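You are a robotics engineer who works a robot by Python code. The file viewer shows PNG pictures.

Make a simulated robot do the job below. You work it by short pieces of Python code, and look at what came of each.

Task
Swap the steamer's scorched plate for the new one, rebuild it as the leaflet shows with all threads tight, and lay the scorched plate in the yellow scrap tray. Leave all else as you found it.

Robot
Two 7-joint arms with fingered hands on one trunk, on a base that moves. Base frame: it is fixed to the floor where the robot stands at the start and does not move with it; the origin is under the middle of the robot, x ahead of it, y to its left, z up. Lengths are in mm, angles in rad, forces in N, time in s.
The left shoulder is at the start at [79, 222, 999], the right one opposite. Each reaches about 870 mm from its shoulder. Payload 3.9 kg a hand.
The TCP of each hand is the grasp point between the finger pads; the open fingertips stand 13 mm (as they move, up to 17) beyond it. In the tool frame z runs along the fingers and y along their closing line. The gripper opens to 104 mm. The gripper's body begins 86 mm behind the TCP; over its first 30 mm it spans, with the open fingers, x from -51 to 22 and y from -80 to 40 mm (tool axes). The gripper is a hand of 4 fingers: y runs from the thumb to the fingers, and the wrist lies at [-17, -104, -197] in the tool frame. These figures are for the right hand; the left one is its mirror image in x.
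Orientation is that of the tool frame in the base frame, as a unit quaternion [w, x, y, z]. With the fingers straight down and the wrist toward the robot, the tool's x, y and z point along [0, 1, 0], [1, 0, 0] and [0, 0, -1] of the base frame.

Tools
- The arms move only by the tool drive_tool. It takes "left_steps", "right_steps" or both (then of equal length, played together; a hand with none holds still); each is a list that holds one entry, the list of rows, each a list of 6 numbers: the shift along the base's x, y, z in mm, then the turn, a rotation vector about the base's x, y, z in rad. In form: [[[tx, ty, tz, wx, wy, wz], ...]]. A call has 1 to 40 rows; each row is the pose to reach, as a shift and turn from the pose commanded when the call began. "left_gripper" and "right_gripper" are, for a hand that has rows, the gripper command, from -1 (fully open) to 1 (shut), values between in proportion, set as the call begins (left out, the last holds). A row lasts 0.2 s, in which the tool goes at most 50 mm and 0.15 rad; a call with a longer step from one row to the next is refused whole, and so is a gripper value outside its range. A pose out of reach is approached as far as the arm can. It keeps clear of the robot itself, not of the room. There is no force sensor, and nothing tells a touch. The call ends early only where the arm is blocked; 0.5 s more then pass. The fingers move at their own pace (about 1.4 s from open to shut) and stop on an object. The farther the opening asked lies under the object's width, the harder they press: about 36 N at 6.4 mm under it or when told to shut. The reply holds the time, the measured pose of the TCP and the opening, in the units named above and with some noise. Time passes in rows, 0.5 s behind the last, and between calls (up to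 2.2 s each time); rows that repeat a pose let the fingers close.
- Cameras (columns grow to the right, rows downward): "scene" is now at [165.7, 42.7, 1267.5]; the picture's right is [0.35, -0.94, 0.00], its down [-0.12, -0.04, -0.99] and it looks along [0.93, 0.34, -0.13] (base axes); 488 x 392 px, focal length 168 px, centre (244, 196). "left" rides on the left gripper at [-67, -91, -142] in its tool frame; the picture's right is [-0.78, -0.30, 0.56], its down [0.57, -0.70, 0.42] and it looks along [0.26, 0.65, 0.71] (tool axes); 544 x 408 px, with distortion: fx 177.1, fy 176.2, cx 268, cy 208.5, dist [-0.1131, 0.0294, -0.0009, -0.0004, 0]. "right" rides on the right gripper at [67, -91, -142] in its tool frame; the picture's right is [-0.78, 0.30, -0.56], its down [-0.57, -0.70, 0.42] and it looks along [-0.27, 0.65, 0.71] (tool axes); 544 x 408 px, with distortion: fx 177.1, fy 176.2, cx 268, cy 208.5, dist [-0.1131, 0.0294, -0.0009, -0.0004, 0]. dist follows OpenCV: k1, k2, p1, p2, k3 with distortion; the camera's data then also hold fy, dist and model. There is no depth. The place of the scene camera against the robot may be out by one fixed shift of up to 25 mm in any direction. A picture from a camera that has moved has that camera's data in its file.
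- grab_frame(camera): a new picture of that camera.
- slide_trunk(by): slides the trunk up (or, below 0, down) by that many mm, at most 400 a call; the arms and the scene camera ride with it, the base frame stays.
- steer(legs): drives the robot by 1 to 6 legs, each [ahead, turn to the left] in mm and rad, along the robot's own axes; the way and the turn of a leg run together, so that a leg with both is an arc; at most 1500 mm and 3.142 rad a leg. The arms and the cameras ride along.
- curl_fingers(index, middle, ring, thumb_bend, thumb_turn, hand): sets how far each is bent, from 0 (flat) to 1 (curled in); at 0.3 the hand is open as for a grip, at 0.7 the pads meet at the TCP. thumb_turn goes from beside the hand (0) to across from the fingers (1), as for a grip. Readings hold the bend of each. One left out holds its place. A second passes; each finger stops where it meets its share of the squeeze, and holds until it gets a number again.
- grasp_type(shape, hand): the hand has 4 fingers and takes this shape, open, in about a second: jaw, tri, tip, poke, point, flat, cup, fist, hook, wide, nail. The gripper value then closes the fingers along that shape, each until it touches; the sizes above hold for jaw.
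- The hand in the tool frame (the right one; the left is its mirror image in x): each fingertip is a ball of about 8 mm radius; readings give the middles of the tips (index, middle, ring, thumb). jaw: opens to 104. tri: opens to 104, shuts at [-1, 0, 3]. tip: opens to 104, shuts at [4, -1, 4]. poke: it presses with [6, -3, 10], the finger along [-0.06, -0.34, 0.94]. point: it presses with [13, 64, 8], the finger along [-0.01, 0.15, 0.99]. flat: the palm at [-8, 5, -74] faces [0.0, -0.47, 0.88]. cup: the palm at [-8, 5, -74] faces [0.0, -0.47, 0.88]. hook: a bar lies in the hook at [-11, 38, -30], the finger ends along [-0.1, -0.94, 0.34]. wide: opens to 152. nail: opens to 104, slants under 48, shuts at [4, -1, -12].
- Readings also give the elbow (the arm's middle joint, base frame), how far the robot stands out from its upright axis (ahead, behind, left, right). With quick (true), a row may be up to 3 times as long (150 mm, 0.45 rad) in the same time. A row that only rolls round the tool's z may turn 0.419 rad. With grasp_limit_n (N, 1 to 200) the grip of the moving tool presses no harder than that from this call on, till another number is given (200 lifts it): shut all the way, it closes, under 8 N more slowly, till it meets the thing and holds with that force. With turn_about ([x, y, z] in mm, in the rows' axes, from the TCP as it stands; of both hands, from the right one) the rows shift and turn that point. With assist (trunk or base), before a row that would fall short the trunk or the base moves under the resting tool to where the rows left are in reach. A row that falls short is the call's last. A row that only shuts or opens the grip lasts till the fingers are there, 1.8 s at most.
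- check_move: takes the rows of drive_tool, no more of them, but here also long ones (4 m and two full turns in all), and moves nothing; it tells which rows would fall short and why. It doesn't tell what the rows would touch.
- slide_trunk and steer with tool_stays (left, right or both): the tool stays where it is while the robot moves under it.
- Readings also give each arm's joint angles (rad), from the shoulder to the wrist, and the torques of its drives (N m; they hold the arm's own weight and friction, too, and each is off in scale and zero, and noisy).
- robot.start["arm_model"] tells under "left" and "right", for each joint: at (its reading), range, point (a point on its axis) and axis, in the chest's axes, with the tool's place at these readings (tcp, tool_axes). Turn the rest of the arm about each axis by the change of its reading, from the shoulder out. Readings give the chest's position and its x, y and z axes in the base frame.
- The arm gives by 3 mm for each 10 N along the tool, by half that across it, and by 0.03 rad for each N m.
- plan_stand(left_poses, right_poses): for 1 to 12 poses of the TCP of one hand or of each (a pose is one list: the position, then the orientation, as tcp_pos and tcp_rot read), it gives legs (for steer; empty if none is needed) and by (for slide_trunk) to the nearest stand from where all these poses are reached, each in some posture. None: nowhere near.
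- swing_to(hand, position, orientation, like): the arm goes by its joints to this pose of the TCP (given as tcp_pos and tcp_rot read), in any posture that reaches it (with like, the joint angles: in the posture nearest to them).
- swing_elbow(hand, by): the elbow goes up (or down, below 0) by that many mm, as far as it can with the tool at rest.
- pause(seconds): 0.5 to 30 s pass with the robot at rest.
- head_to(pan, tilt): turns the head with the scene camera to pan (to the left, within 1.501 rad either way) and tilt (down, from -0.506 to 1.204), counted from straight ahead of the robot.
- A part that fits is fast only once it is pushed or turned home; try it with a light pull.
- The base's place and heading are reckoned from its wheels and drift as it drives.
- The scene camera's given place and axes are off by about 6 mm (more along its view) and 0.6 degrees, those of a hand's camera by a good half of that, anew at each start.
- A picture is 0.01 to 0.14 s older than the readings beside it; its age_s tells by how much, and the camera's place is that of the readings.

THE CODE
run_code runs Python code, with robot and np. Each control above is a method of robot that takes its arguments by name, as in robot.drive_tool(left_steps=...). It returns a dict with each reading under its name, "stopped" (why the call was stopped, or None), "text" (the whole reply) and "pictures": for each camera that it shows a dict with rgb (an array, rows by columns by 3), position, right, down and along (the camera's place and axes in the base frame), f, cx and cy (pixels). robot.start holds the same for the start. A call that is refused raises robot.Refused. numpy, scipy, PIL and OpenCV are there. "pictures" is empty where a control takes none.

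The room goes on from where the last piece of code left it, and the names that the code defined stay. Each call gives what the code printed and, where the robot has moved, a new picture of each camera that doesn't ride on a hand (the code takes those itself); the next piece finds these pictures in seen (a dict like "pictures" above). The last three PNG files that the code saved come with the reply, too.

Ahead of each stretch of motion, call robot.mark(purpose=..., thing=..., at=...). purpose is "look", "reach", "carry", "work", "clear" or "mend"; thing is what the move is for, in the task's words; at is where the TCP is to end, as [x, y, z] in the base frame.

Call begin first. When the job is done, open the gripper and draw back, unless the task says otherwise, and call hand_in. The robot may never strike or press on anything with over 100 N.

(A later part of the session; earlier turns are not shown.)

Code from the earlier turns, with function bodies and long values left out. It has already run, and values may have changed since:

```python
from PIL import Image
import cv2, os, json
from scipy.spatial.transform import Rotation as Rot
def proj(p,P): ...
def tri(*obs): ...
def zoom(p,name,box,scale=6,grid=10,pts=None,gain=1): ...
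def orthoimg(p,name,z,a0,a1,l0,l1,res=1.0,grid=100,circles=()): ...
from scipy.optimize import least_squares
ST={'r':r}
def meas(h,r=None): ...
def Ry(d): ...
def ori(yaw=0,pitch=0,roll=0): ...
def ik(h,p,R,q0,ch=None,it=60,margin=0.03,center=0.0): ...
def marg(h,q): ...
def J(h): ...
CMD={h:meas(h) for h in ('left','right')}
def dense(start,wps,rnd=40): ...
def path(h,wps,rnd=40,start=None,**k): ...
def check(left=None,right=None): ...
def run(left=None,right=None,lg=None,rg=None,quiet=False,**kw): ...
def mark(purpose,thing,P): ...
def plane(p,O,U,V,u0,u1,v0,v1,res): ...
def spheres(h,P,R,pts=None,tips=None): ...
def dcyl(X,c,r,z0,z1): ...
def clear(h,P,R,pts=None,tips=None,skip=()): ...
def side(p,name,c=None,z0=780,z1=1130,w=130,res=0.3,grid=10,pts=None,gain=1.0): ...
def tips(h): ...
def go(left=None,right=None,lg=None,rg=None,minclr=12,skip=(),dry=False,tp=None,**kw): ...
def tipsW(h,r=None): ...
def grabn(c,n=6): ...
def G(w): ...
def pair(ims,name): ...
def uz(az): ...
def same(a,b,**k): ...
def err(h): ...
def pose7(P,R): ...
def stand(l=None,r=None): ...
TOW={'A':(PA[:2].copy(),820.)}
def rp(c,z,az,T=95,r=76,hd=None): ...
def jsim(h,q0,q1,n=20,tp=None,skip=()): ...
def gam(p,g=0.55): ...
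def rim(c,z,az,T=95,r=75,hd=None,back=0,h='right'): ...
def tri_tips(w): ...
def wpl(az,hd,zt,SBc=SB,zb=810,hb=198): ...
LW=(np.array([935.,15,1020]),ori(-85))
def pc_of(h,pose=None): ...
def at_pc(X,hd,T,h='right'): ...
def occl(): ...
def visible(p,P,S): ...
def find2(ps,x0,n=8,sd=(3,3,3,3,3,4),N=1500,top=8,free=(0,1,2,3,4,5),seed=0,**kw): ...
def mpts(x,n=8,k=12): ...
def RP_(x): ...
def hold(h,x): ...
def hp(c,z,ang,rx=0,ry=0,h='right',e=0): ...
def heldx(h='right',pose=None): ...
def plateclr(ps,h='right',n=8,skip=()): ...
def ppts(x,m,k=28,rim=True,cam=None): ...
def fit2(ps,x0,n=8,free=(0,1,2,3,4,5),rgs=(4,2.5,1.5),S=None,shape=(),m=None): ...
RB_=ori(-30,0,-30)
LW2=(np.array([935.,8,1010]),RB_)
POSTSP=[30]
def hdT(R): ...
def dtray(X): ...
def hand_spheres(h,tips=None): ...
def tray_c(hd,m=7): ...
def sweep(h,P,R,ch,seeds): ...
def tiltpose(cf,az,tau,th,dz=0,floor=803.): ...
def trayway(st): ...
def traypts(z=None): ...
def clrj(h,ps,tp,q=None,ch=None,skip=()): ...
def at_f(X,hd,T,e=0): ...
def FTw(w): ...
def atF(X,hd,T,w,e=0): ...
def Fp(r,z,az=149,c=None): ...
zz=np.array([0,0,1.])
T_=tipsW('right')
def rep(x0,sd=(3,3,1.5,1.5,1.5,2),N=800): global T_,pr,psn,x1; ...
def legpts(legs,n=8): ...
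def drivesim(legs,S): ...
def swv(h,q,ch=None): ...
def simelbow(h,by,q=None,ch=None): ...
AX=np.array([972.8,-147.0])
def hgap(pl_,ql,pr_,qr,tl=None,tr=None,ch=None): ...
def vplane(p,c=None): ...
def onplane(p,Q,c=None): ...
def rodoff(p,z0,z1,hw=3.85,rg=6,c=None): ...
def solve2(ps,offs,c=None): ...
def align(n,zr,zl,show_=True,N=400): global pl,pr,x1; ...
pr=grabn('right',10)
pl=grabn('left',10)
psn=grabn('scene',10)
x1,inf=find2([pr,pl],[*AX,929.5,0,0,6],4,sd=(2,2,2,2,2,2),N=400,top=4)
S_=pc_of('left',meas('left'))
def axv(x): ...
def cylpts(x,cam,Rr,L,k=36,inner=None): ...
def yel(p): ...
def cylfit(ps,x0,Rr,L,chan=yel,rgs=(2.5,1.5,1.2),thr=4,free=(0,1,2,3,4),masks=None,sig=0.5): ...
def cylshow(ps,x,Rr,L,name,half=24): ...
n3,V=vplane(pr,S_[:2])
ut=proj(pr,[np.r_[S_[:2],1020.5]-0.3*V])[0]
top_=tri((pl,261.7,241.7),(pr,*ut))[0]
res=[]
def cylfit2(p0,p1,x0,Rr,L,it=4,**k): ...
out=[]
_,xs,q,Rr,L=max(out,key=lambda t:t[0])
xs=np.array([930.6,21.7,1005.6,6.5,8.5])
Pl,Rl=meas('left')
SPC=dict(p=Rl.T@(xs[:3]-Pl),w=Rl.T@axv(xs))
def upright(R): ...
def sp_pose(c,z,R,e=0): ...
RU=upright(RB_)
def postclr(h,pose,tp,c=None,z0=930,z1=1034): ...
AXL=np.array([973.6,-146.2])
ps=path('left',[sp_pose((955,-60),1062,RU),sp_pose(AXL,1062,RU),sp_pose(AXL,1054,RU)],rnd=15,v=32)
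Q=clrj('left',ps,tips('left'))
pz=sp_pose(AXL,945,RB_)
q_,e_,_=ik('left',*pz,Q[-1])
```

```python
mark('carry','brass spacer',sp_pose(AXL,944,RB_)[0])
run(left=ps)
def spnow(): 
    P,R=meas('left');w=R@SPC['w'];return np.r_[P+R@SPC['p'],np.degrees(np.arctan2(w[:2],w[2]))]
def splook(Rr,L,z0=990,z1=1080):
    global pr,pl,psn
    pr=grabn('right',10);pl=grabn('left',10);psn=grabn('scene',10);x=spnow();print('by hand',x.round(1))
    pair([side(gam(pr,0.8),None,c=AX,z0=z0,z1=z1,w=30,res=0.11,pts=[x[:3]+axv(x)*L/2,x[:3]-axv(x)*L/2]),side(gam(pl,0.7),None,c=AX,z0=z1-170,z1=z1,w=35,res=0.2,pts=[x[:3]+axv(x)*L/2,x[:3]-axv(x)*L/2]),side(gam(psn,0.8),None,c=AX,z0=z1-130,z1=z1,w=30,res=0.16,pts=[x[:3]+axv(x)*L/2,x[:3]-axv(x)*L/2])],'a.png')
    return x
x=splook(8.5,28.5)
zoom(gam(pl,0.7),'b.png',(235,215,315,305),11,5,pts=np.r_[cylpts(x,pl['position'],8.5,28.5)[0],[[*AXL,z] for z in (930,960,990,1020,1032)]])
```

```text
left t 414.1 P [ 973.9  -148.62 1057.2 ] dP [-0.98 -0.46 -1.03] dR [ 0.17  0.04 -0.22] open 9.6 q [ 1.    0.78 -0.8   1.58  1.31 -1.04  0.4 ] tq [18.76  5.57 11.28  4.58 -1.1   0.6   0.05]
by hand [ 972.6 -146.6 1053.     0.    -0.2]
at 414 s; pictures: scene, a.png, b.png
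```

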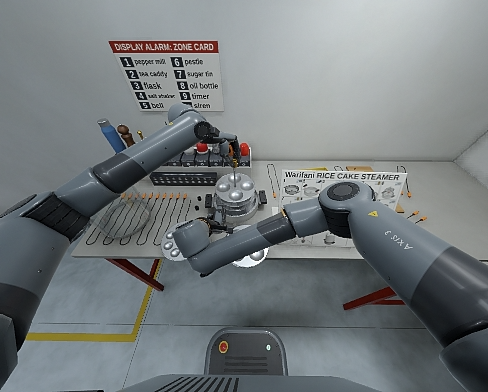

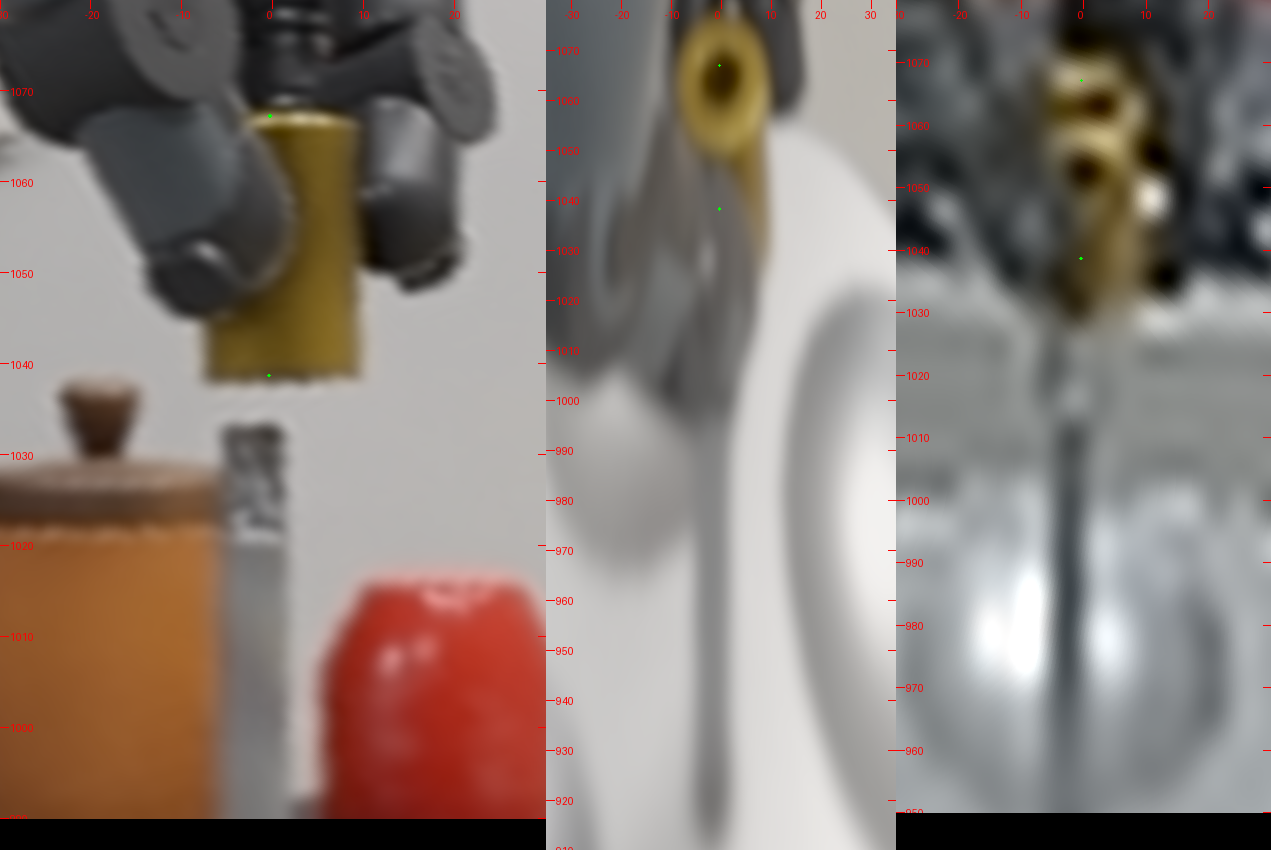

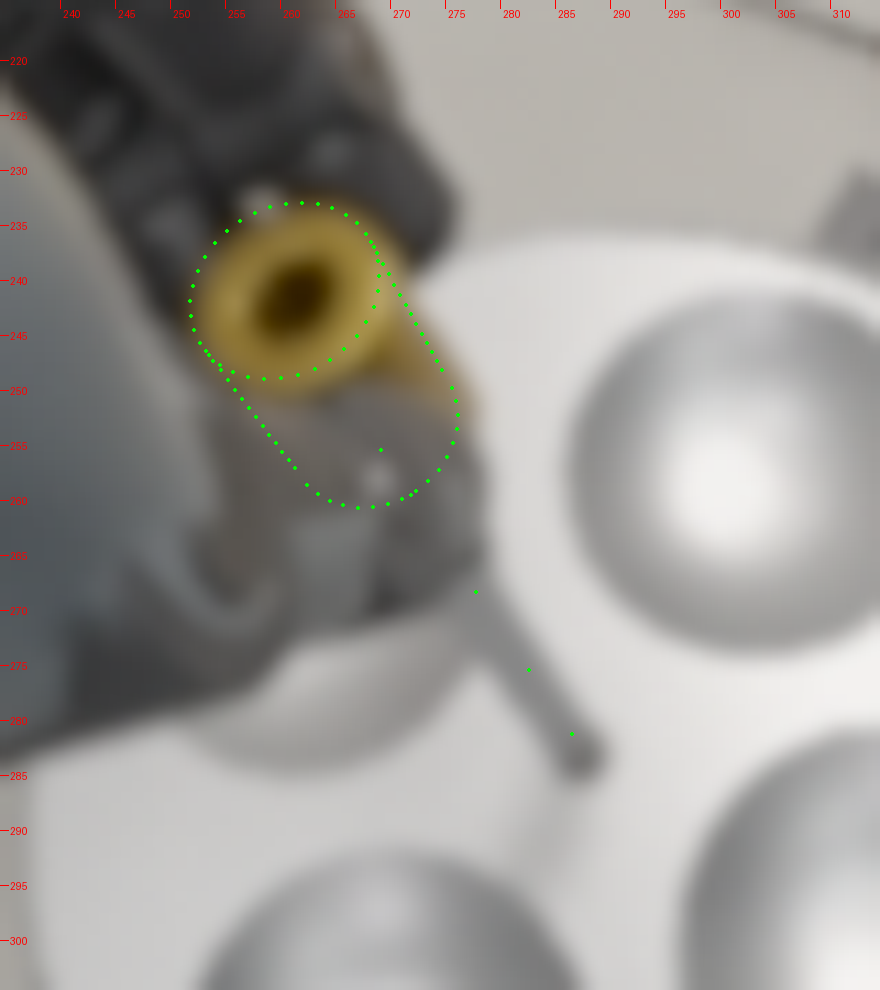

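```python
print(vplane(pr)[1].round(2),vplane(pl)[1].round(2),rodoff(pr,1022,1032,3.5),rodoff(pr,1039,1044,8.55),rodoff(pl,930,990))
P,R=CMD['left']
run(left=[(P+[0,2,-1],R),(P+[0,3.4,-2.5],R)])
x=splook(8.5,28.5)
print(rodoff(pr,1022,1032,3.5),rodoff(pr,1037,1042,8.55),rodoff(pl,930,985))
```

```text
[ 0.02 -1.    0.  ] [-0.31 -0.95  0.  ] -2.1 1.05 -1.75
left t 414.7 P [ 974.5  -146.36 1055.1 ] dP [-0.38 -1.6  -0.63] dR [ 0.25 -0.17 -0.11] open 9.6 q [ 1.    0.79 -0.81  1.58  1.32 -1.03  0.4 ] tq [18.79  5.82 11.32  3.92 -0.91  0.54  0.06]
by hand [ 973.2 -144.4 1050.9   -0.2   -0.3]
-2.1 -1.45 -1.0
at 415 s; pictures: scene, a.png
```

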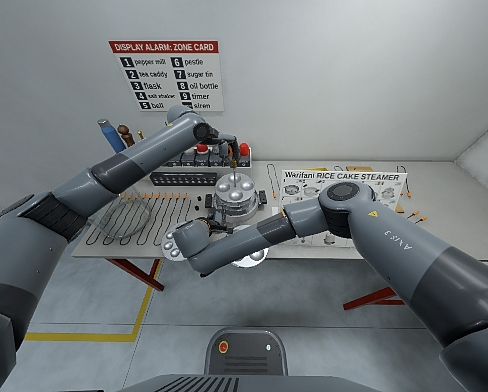

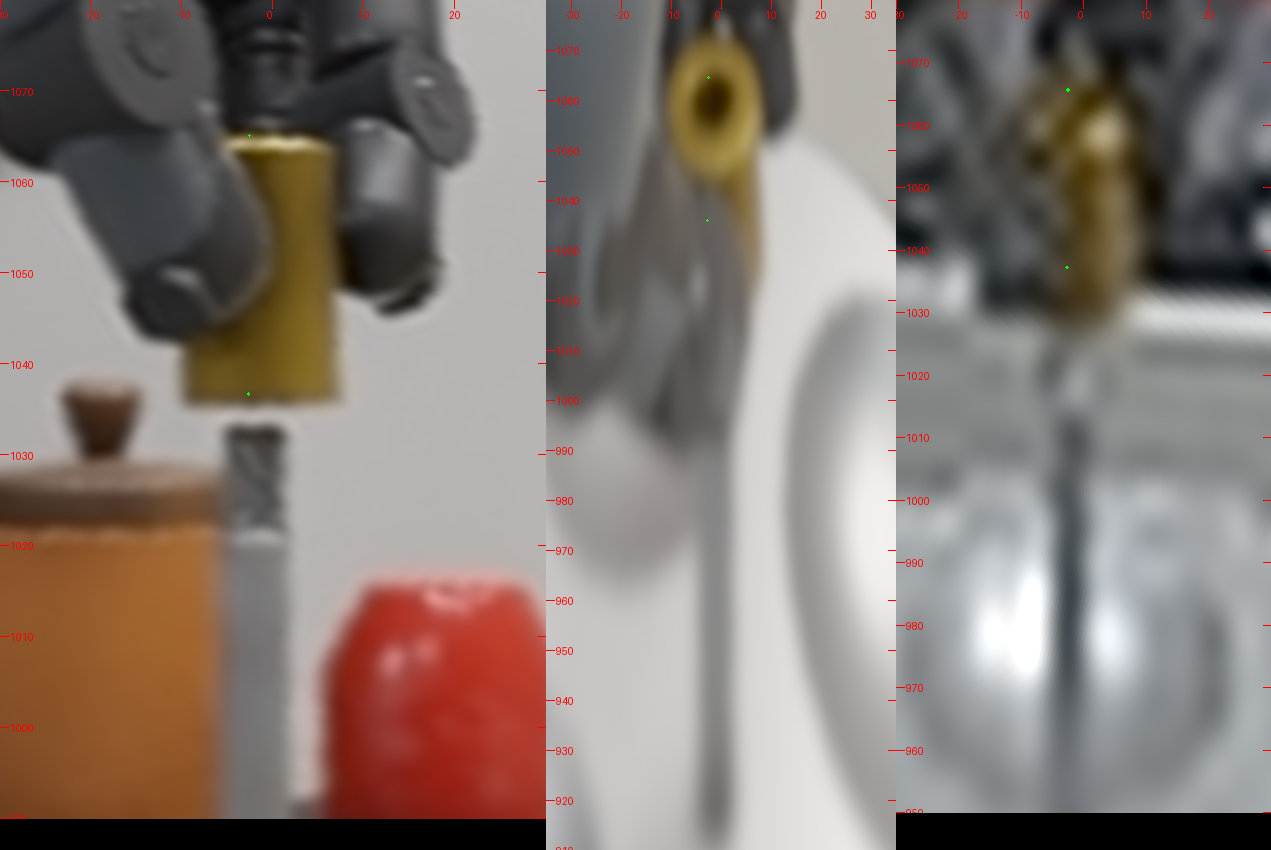

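```python
P,R=CMD['left']
run(left=[(P+[-0.6,0.8,-1.5],R),(P+[-0.9,0.8,-4],R),(P+[-0.9,0.8,-6.5],R)])
x=splook(8.5,28.5);print(ST['r']['left_fingertips'])
```

```text
left t 415.8 P [ 973.34 -142.64 1052.1 ] dP [-0.64  1.32  2.87] dR [ 0.14 -0.56 -0.04] open 9.2 q [ 0.99  0.79 -0.81  1.58  1.32 -1.02  0.39] tq [15.9   5.1   8.6   3.14 -0.88 -0.09 -0.02]
by hand [ 972.1 -140.7 1047.9   -0.6   -0.1]
[[-8.2, 9.7, 4.7], [10.6, 8.3, 4.5], [29.9, -3.8, -64.6], [-1.0, -16.5, 1.5]]
at 416 s; pictures: scene, a.png
```

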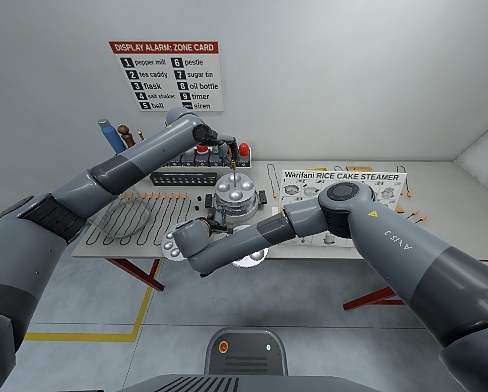

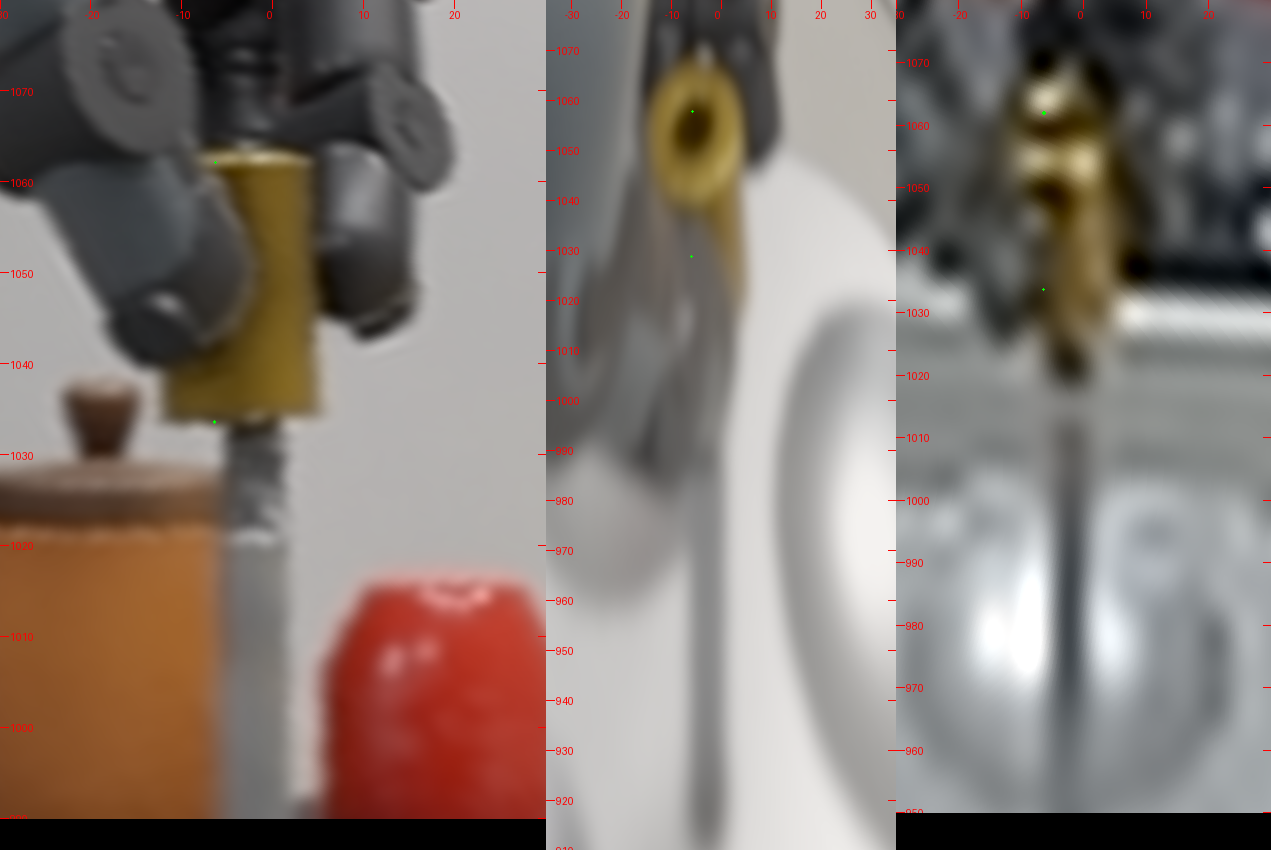

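```python
def ringc(p,c,z,r_out=8.5,r_in=4.6,chan=yel):
    "centre of a ring's top face near c at height z, from the far outer arc and the bore"
    res=0.1;w=16
    a=plane(p,np.r_[c[:2],z],np.array([1.,0,0]),np.array([0,-1.,0]),-w,w,-w,w,res)
    return a
def toplook(p,c,z,name,w=18,rs=(8.5,4.75),g=0.7):
    im=orthoimg(gam(p,g),None,z,c[0]-w,c[0]+w,c[1]-w,c[1]+w,0.06,5,circles=[(c[0],c[1],r_) for r_ in rs]);return im
xp,inf=find2([pl],[*AXL,928,0,0,6.5],4,sd=(2,2,2,1,1,1),N=400,top=4);print('plate left cam',xp.round(2),inf)
xq,inf=find2([pr],[*AXL,929.4,0,0,6.5],4,sd=(2,2,2,1,1,1),N=400,top=4);print('plate right cam',xq.round(2),inf)
print(pl['position'].round(1))
zt=xp[2]+1063.0-929.4
pair([toplook(pl,xp,zt,None),toplook(pl,xp,xp[2],None,rs=(3.85,4.75))],'a.png')
```

```text
plate left cam [ 973.66 -144.59  920.33   -1.34   -0.69    6.01] {'med': 0.35, 'n': 212, 'good': 134, 'spread': np.float64(0.2)}
plate right cam [ 974.44 -145.    929.24    0.08   -0.47    6.69] {'med': 0.28, 'n': 215, 'good': 164, 'spread': np.float64(0.2)}
[ 880.5 -111.7 1202.5]
at 416 s; pictures: a.png
```

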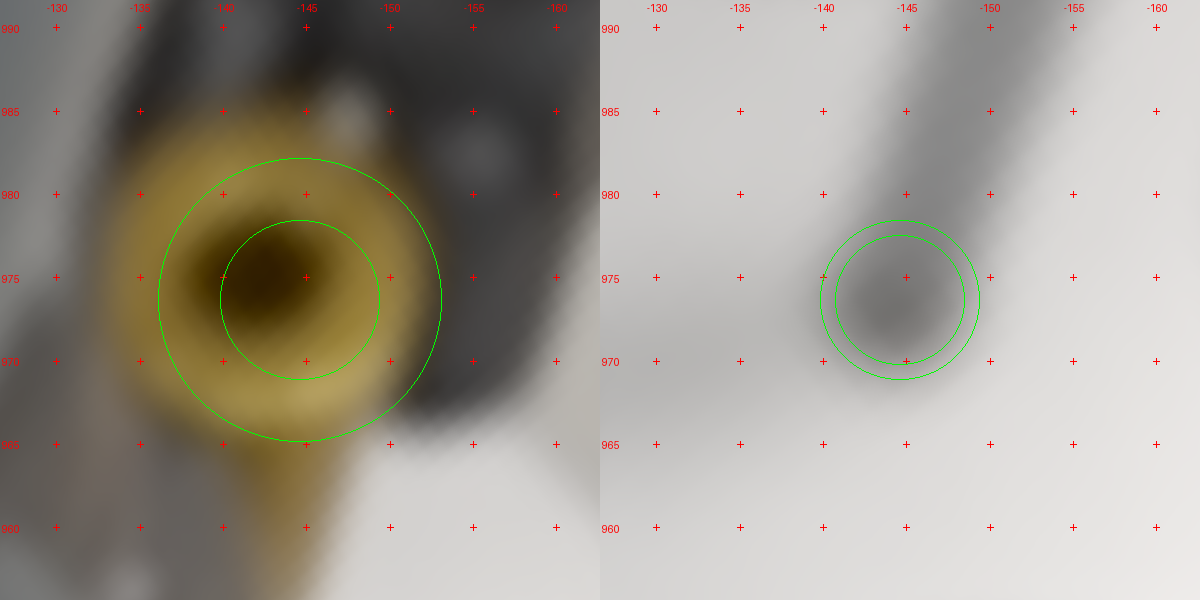

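```python
P,R=CMD['left']
run(left=[(P+[0.5,-0.3,3],R),(P+[1.8,-1.0,3.5],R),(P+[1.8,-1.0,1.5],R)])
x=splook(8.5,28.5);print(ST['r']['left_fingertips'])
print(rodoff(pr,1022,1030,3.5),rodoff(pr,1035,1040,8.55))
pair([toplook(pl,[971.2,-143.7],1061.5,None),toplook(pl,[971.2,-143.7],927.9,None,rs=(3.85,4.75))],'b.png')
```

```text
left t 416.7 P [ 974.03 -143.07 1047.8 ] dP [-1.75  1.89 -2.93] dR [ 0.29 -0.27 -0.1 ] open 7.1 q [ 1.    0.79 -0.81  1.57  1.32 -1.02  0.39] tq [18.8   5.32 11.22  4.22 -1.05  0.59  0.12]
by hand [ 972.8 -141.1 1043.6   -0.3   -0.3]
[[-8.2, 9.7, 4.7], [10.6, 8.3, 4.5], [29.9, -3.8, -64.6], [0.0, -13.9, 2.6]]
-2.2 -2.45
at 417 s; pictures: scene, a.png, b.png
```

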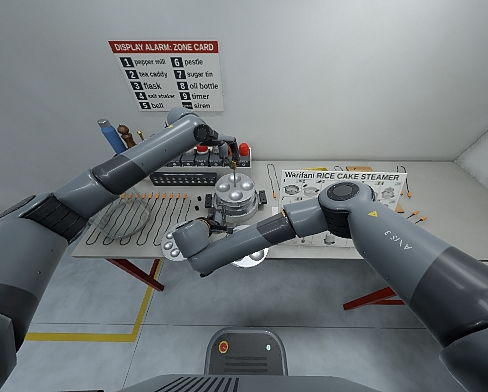

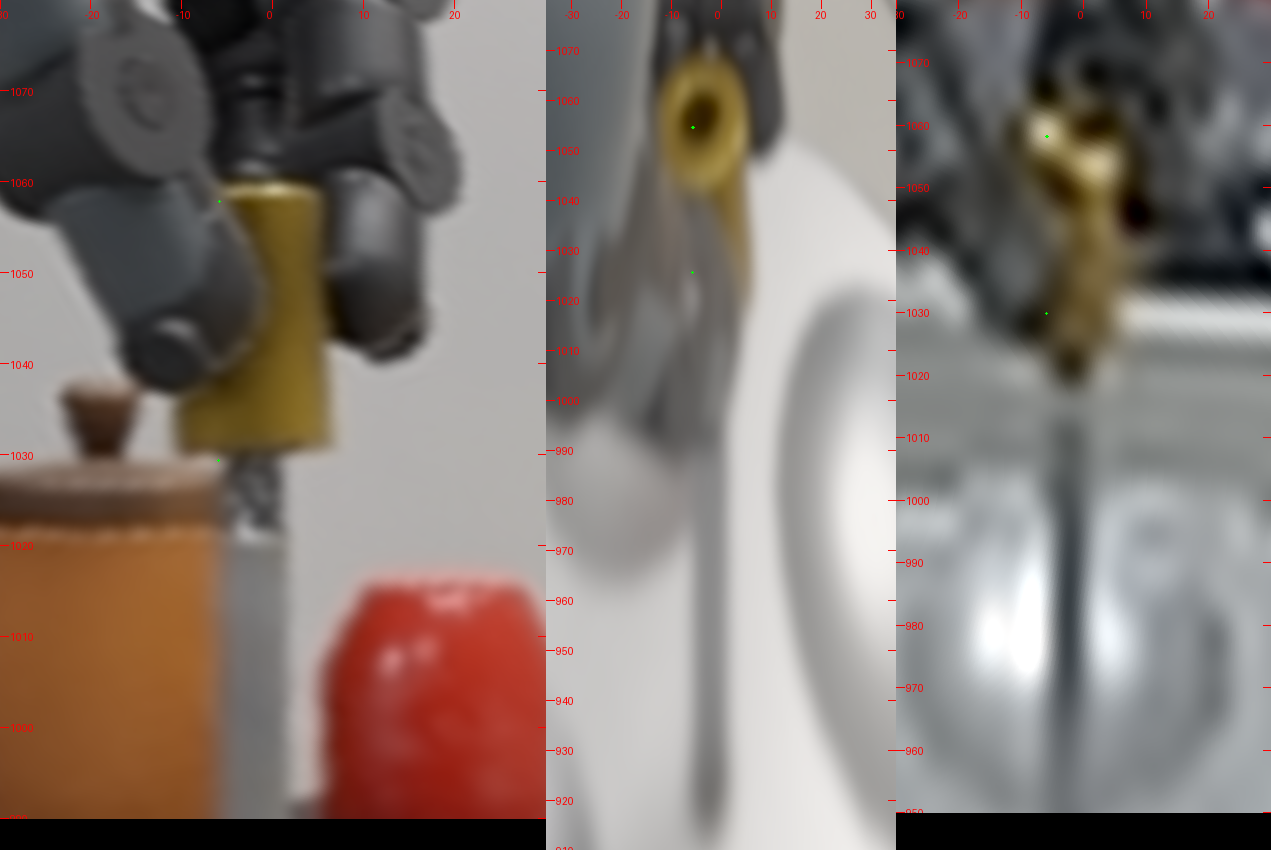

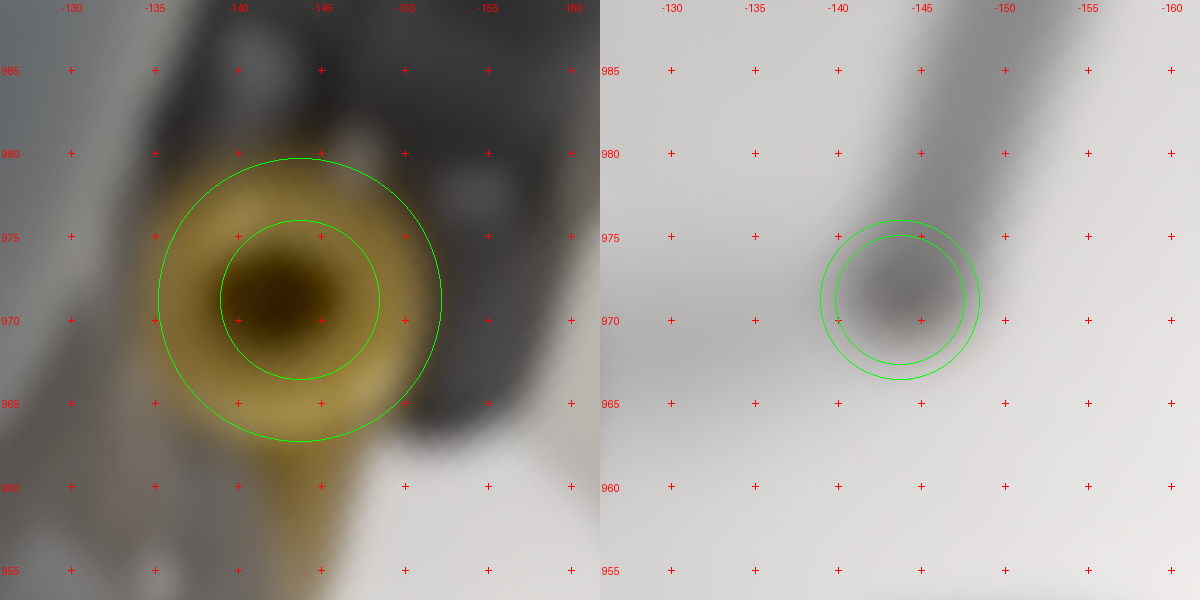

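```python
P,R=CMD['left'];C0=P+R@SPC['p'];e=err('left');print(C0.round(1),e.round(1))
Rm=Rot.from_rotvec(0.6*Rot.from_matrix(RB_@R.T).as_rotvec()).as_matrix()@R
c_=C0[:2]+[-0.3,-0.8]
ps=path('left',[sp_pose(c_,1020,R),sp_pose(c_,975,Rm),sp_pose(c_,944.5,Rm)],rnd=10,v=16,v0=4,v1=3,acc=5);print(len(ps))
Q=clrj('left',ps,tips('left'));print(postclr('left',ps[-1],tips('left')),hgap(ps[-1],Q[-1],CMD['right'],J('right')),check(left=ps)[:30])
run(left=ps)
x=splook(8.5,28.5,z0=915,z1=1005);print(ST['r']['left_fingertips'])
```

```text
[ 974.5 -143.  1046.5] [-1.8  1.9 -2.9]
9
least-motion 0.0 [ 0.89  0.68 -0.84  1.39  1.39 -0.89  0.22] {'stack': (3, 6, 8), 'post': (1, 18, 1)}
[(18, 1.2), (0, 2.2), (6, 3.6), (19, 6.4), (1, 7.7), (7, 13.8), (20, 14.3), (2, 14.8)] (79, 41, 31) every row is in reach
left fin
left t 418.8 P [ 974.71 -144.7   948.2 ] dP [-1.06  0.69 -0.59] dR [-0.03 -0.39  0.02] open 8.4 q [ 0.87  0.68 -0.83  1.4   1.38 -0.89  0.22] tq [17.3   5.96  9.36  3.45 -1.38  0.25 -0.03]
by hand [ 973.2 -143.1  943.9    3.5    5.1]
[[-8.1, 9.1, 4.0], [10.6, 8.3, 4.5], [29.9, -3.8, -64.6], [0.4, -15.3, 2.1]]
at 419 s; pictures: scene, a.png
```

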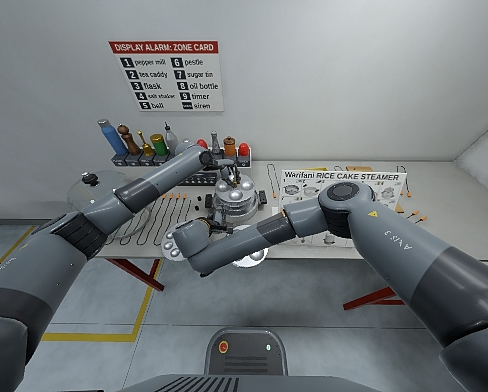

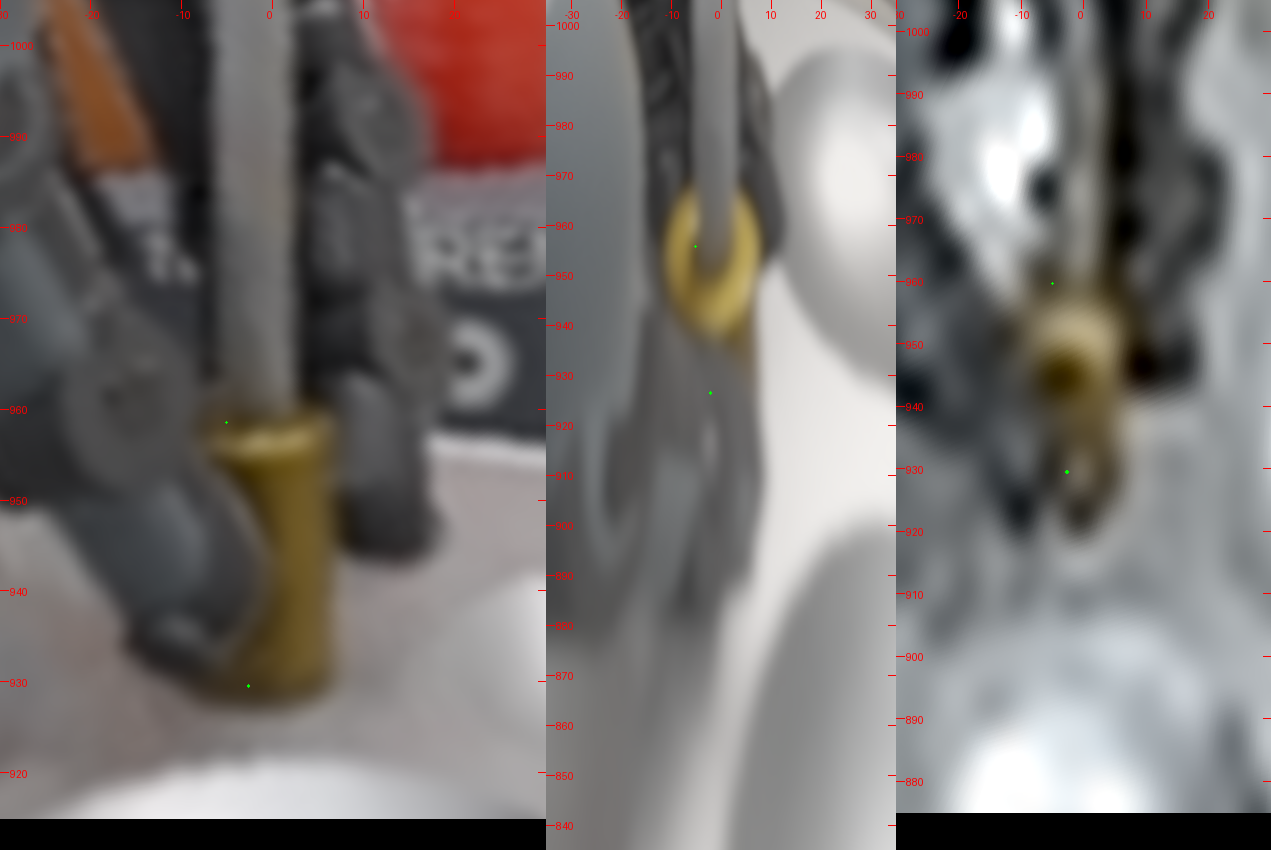

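```python
x4,inf=find2([pr],[752.5,-197,842.3,0,0,48],4,sd=(2,2,2,1,1,1),N=500,top=4);print('p4 right',x4.round(1),inf)
x4b,inf=find2([pr,psn],[752.5,-197,842.3,0,0,48],4,sd=(2,2,2,1,1,1),N=500,top=4);print('p4 r+s',x4b.round(1),inf)
x7,inf=find2([pr,pl],[778,55.5,820.5,0,0,74],8,sd=(2,2,1,1,1,1),N=400,top=4);print('p7',x7.round(1),inf)
for T in (58,62,66):
    pre=atF(Fp(112,832,183,x4),183,T,14);ins=atF(Fp(81,831.5,183,x4),183,T,14)
    ps=path('right',[at_pc((720,-150,935),178,78),at_pc((625,-200,905),183,T+6),pre,ins],rnd=30)
    Q=clrj('right',ps,tri_tips(14));print(T,len(ps),round(min(marg('right',q) for q in Q),2),check(right=ps)[:40])
print(LW,LW2)
```

```text
p4 right [ 755.1 -197.   839.6    0.5    1.6   48.2] {'med': 0.31, 'n': 221, 'good': 167, 'spread': np.float64(0.0)}
p4 r+s [ 755.2 -197.   839.1   -0.1    1.8   48.1] {'med': 0.32, 'n': 408, 'good': 281, 'spread': np.float64(0.0)}
p7 [779.   95.2 773.2  10.2   8.5  76. ] {'med': 0.3, 'n': 60, 'good': 45, 'spread': np.float64(3.7)}
least-motion 0.2 [ 1.12  0.57 -1.91  2.21  0.47 -1.41 -1.02] {'bench': (43, 0, 9), 'stack': (53, 0, 0), 'pileB': (-17, 0, 9), 'sp3': (42, 18, 9)}
58 10 0.13 every row is in reach
right fingertips a
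least-motion 0.1 [ 1.13  0.55 -1.97  2.2   0.39 -1.43 -0.96] {'bench': (43, 0, 9), 'stack': (53, 0, 0), 'pileB': (-17, 0, 9), 'sp3': (44, 18, 9)}
62 10 0.15 every row is in reach
right fingertips a
least-motion 0.1 [ 1.14  0.51 -2.02  2.19  0.31 -1.47 -0.9 ] {'bench': (43, 0, 9), 'stack': (53, 0, 0), 'pileB': (-17, 0, 9), 'sp3': (46, 18, 9)}
66 10 0.17 every row is in reach
right fingertips a
(array([ 935.,   15., 1020.]), array([[ 1.  ,  0.09,  0.  ],
       [ 0.09, -1.  ,  0.  ],
       [ 0.  ,  0.  , -1.  ]])) (array([ 935.,    8., 1010.]), array([[ 0.43,  0.87, -0.25],
       [ 0.75, -0.5 , -0.43],
       [-0.5 ,  0.  , -0.87]]))
at 419 s; pictures: scene
```

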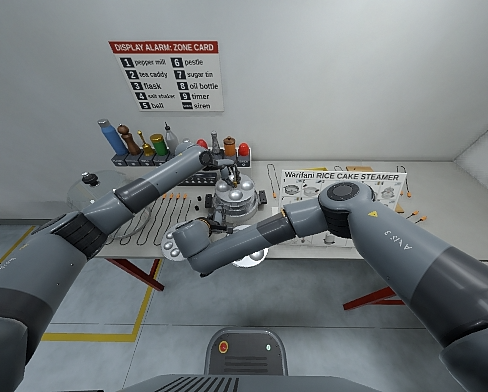

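```python
x4=np.array([754,-197.2,840.5,0,1.2,48.1]);TOW['B']=(x4[:2].copy(),843.)
P,R=CMD['left']
mark('clear','brass spacer',LW[0])
run(left=[(P,R),(P+[0,0,1.],R)],lg=G(36));print(ST['r']['left_fingertips'])
a_=dense(CMD['left'],[(P+[16,30,22],R),(np.array([985,-40,1010.]),ori(-55,0,-12)),LW],25)
pre=atF(Fp(110,832,183,x4),183,62,14)
b_=dense(CMD['right'],[at_pc((720,-150,935),178,78),at_pc((630,-200,900),183,68),pre],35)
pls,ps=same(a_,b_,v=38)
POSTSP[0]=30
Ql=clrj('left',pls,tips('left'));Q=clrj('right',ps,tri_tips(14));print(len(ps),[postclr('left',p_,tips('left'))[0] for p_ in pls[:5]],min(hgap(pls[i],Ql[i],ps[i],Q[i])[0] for i in range(len(ps))),check(left=pls,right=ps)[:30])
```

```text
left t 420.4 P [ 974.74 -144.16  948.4 ] dP [-1.03  1.22 -1.39] dR [-0.05 -0.25  0.16] open 38.0 q [ 0.87  0.68 -0.83  1.4   1.38 -0.89  0.22] tq [18.36  5.47 10.14  5.25 -0.77  0.42  0.06]
[[-9.7, 26.3, 3.5], [10.8, 26.2, 4.3], [30.1, -7.3, -53.8], [0.1, -27.2, 3.3]]
least-motion 0.1 [ 0.93  0.92 -0.65  1.39  1.76 -1.42 -1.  ] {'stack': (14, 6, 0), 'post': (13, 0, 0)}
least-motion 0.1 [ 1.1   0.52 -2.    2.25  0.34 -1.5  -0.91] {'stack': (50, 0, 0), 'pileB': (12, 18, 10)}
11 [(0, 17.8), (0, 26.9), (0, 35.4), (0, 47.4), (1, 60.9)] 97 every row is in reach
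left fin
at 420 s; pictures: scene
```

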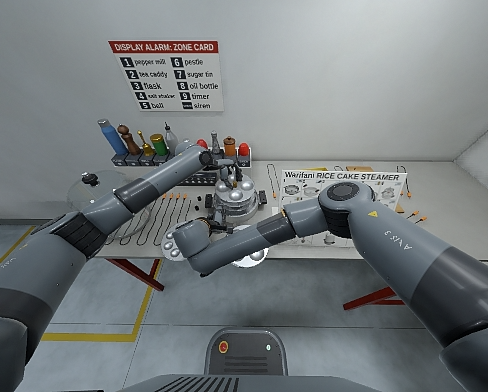

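```python
pre=atF(Fp(110,832,183,x4),183,62,12)
b_=dense(CMD['right'],[at_pc((720,-150,935),178,78),at_pc((630,-200,900),183,68),pre],35)
pls,ps=same(a_,b_,v=38)
mark('reach','plate 4 of the steamer',atF(Fp(81,831.5,183,x4),183,62,12)[0])
assert 'every row' in check(left=pls,right=ps)
run(left=pls,right=ps)
def rep2(x0,n,sd=(2,2,2,1.5,1.5,1.5),N=500,cams='rl',box=None):
    global pr,pl,psn,x1,T_
    print('err',err('right').round(1),np.round(hdT(meas('right')[1]),1),tipsW('right').round(1).tolist(),ST['r']['right_fingertips'])
    pr=grabn('right',8);pl=grabn('left',8);psn=grabn('scene',6)
    x1,inf=find2([dict(r=pr,l=pl,s=psn)[c] for c in cams],x0,n,sd=sd,N=N,top=5);print(cams,x1.round(1),inf)
    xr,inf=fit2([pr],x1,n,rgs=(2.5,1.5));print('right only',xr.round(1),inf)
    T_=tipsW('right');L=(T_-x1[:3])@RP_(x1);print('r',np.hypot(*L[:,:2].T).round(1),'az',(np.degrees(np.arctan2(L[:,1],L[:,0]))%360).round(1),'z',L[:,2].round(1))
    zoom(gam(pr),'a.png',(120,170,340,370),4.5,20,pts=np.r_[T_,mpts(x1,n)])
    u_,v_=proj(pl,[x1[:3]])[0];h=int(130*177/np.linalg.norm(x1[:3]-pl['position'])*1.2)
    zoom(gam(pl),'b.png',(int(u_)-h,int(v_)-h,int(u_)+h,int(v_)+h),900/(2*h),20,pts=np.r_[T_,mpts(x1,n)])
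rep2(x4,4)
side(gam(pr,.8),'c.png',c=x1[:2]+87*uz(215),z0=780,z1=870,w=80,res=0.16)
```

```text
left t 423.2 P [ 934.11   15.29 1021.  ] dP [-0.89  0.29  1.  ] dR [ 0.21 -0.15  0.02] open 38.0 q [ 0.92  0.93 -0.64  1.4   1.76 -1.42 -0.99] tq [18.75  7.26 10.15  3.59 -0.15  0.06  0.12]
right t 423.2 P [ 646.84 -204.24  845.1 ] dP [-0.42 -0.25 -1.59] dR [-0.2  -0.2  -0.06] open 12.1 q [ 1.09  0.51 -2.    2.24  0.34 -1.51 -0.91] tq [10.61  1.27  5.52  6.17 -1.08 -0.19 -0.04]
err [-0.4 -0.2 -1.6] [182.8  62.2] [[644.5, -212.1, 832.2], [642.9, -194.3, 830.7], [600.6, -176.7, 876.7], [656.6, -203.5, 857.2]] [[7.7, 12.7, 3.6], [-10.2, 14.3, 3.7], [-29.8, -7.1, -54.4], [-0.2, -15.3, 3.0]]
rl [ 754.7 -196.6  840.6   -0.1   -0.2   48.2] {'med': 0.25, 'n': 455, 'good': 358, 'spread': np.float64(0.0)}
right only [ 754.9 -196.6  840.6    0.    -0.2   48.2] {'med': 0.21, 'n': 227, 'good': 196}
r [111.3 111.8 155.3  98.3] az [139.9 130.6 124.5 135.9] z [-8.  -9.5 36.7 17. ]
Traceback (most recent call last):
  File "code217", line 19, in <module>
    side(gam(pr,.8),'c.png',c=x1[:2]+87*uz(215),z0=780,z1=870,w=80,res=0.16)
                              ~~~~~~^~~~~~~~~~~
ValueError: operands could not be broadcast together with shapes (2,) (3,)
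at 423 s; pictures: scene, a.png, b.png
```

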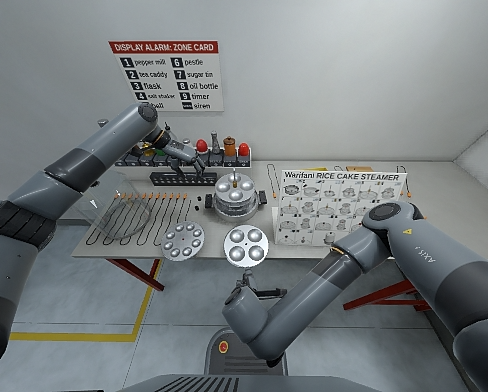

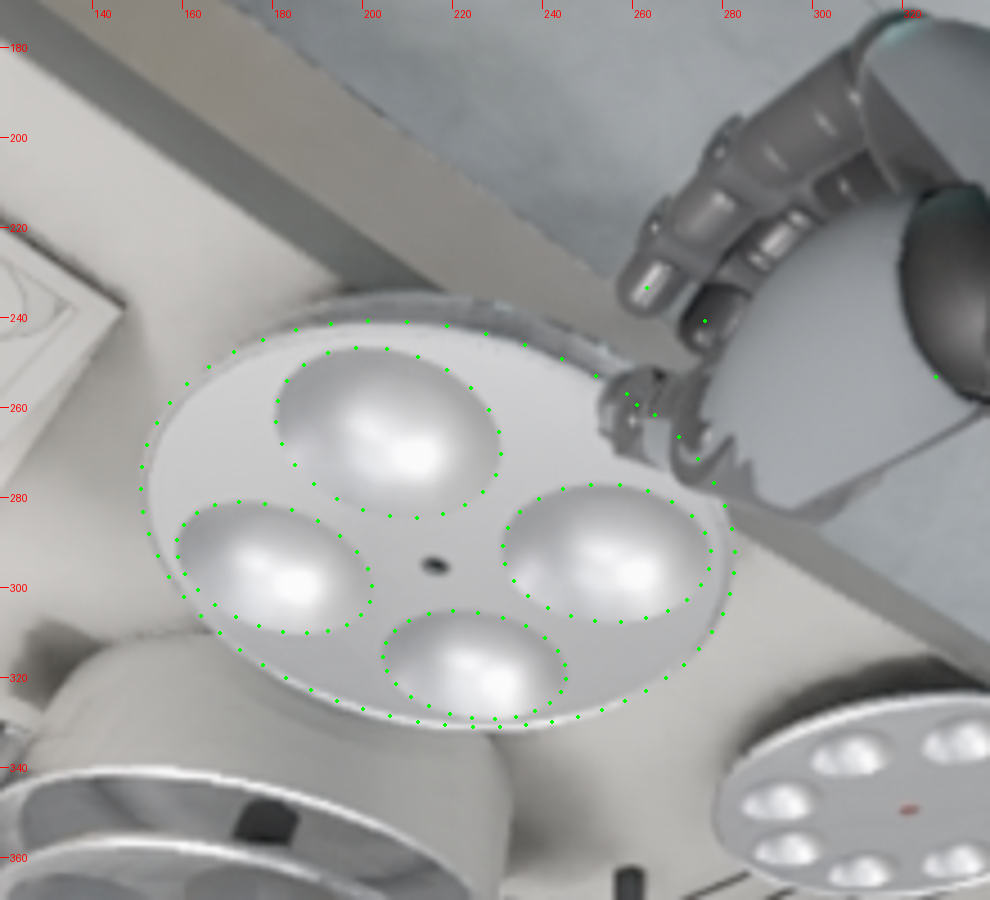

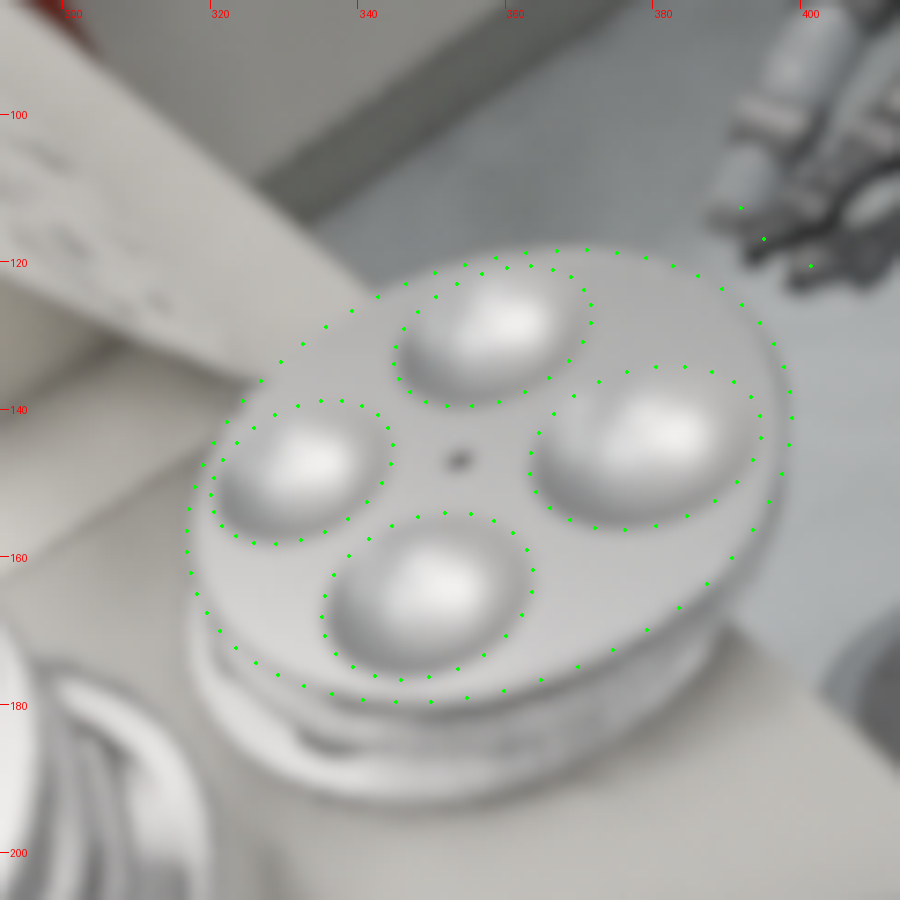

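```python
x4=x1.copy()
P,R=CMD['right'];u=uz(183)
ps=path('right',[(P-10*u-1.6*zz,R),(P-29*u-1.6*zz,R)],rnd=3,v=9,v0=6,v1=3,acc=4);print(len(ps))
go(right=ps,tp={'right':tri_tips(12)},skip=('pileB',))
rep2(x4,4)
```

```text
4
sim right 4 err 0.0 margin 0.28 q [ 0.95  0.57 -1.86  2.19  0.3  -1.51 -1.1 ] elbow [ 631. -522. 1114.] {'bench': (44, 0, 3), 'sp3': (45, 18, 3)}
right t 424.3 P [ 675.2  -203.83  846.3 ] dP [-1.02 -1.35  1.21] dR [-0.05 -0.41 -0.05] open 12.1 q [ 1.12  0.55 -1.97  2.21  0.37 -1.45 -0.95] tq [10.98  1.43  5.64  5.81 -1.07 -0.21 -0.02]
err [-1.  -1.3  1.2] [182.9  62.4] [[672.9, -211.7, 833.4], [671.3, -193.8, 831.9], [628.8, -176.3, 877.7], [684.9, -203.1, 858.5]] [[7.7, 12.7, 3.6], [-10.2, 14.3, 3.7], [-29.8, -7.1, -54.4], [-0.2, -15.3, 3.0]]
rl [ 755.6 -196.7  840.9   -0.2    0.6   48.2] {'med': 0.34, 'n': 430, 'good': 293, 'spread': np.float64(0.0)}
right only [ 755.7 -197.   841.    -0.2    0.7   48.2] {'med': 0.24, 'n': 210, 'good': 169}
r [ 83.9  84.2 128.7  71.1] az [142.1 129.8 122.8 137. ] z [-8.4 -9.9 35.6 16.8]
at 424 s; pictures: scene, a.png, b.png
```

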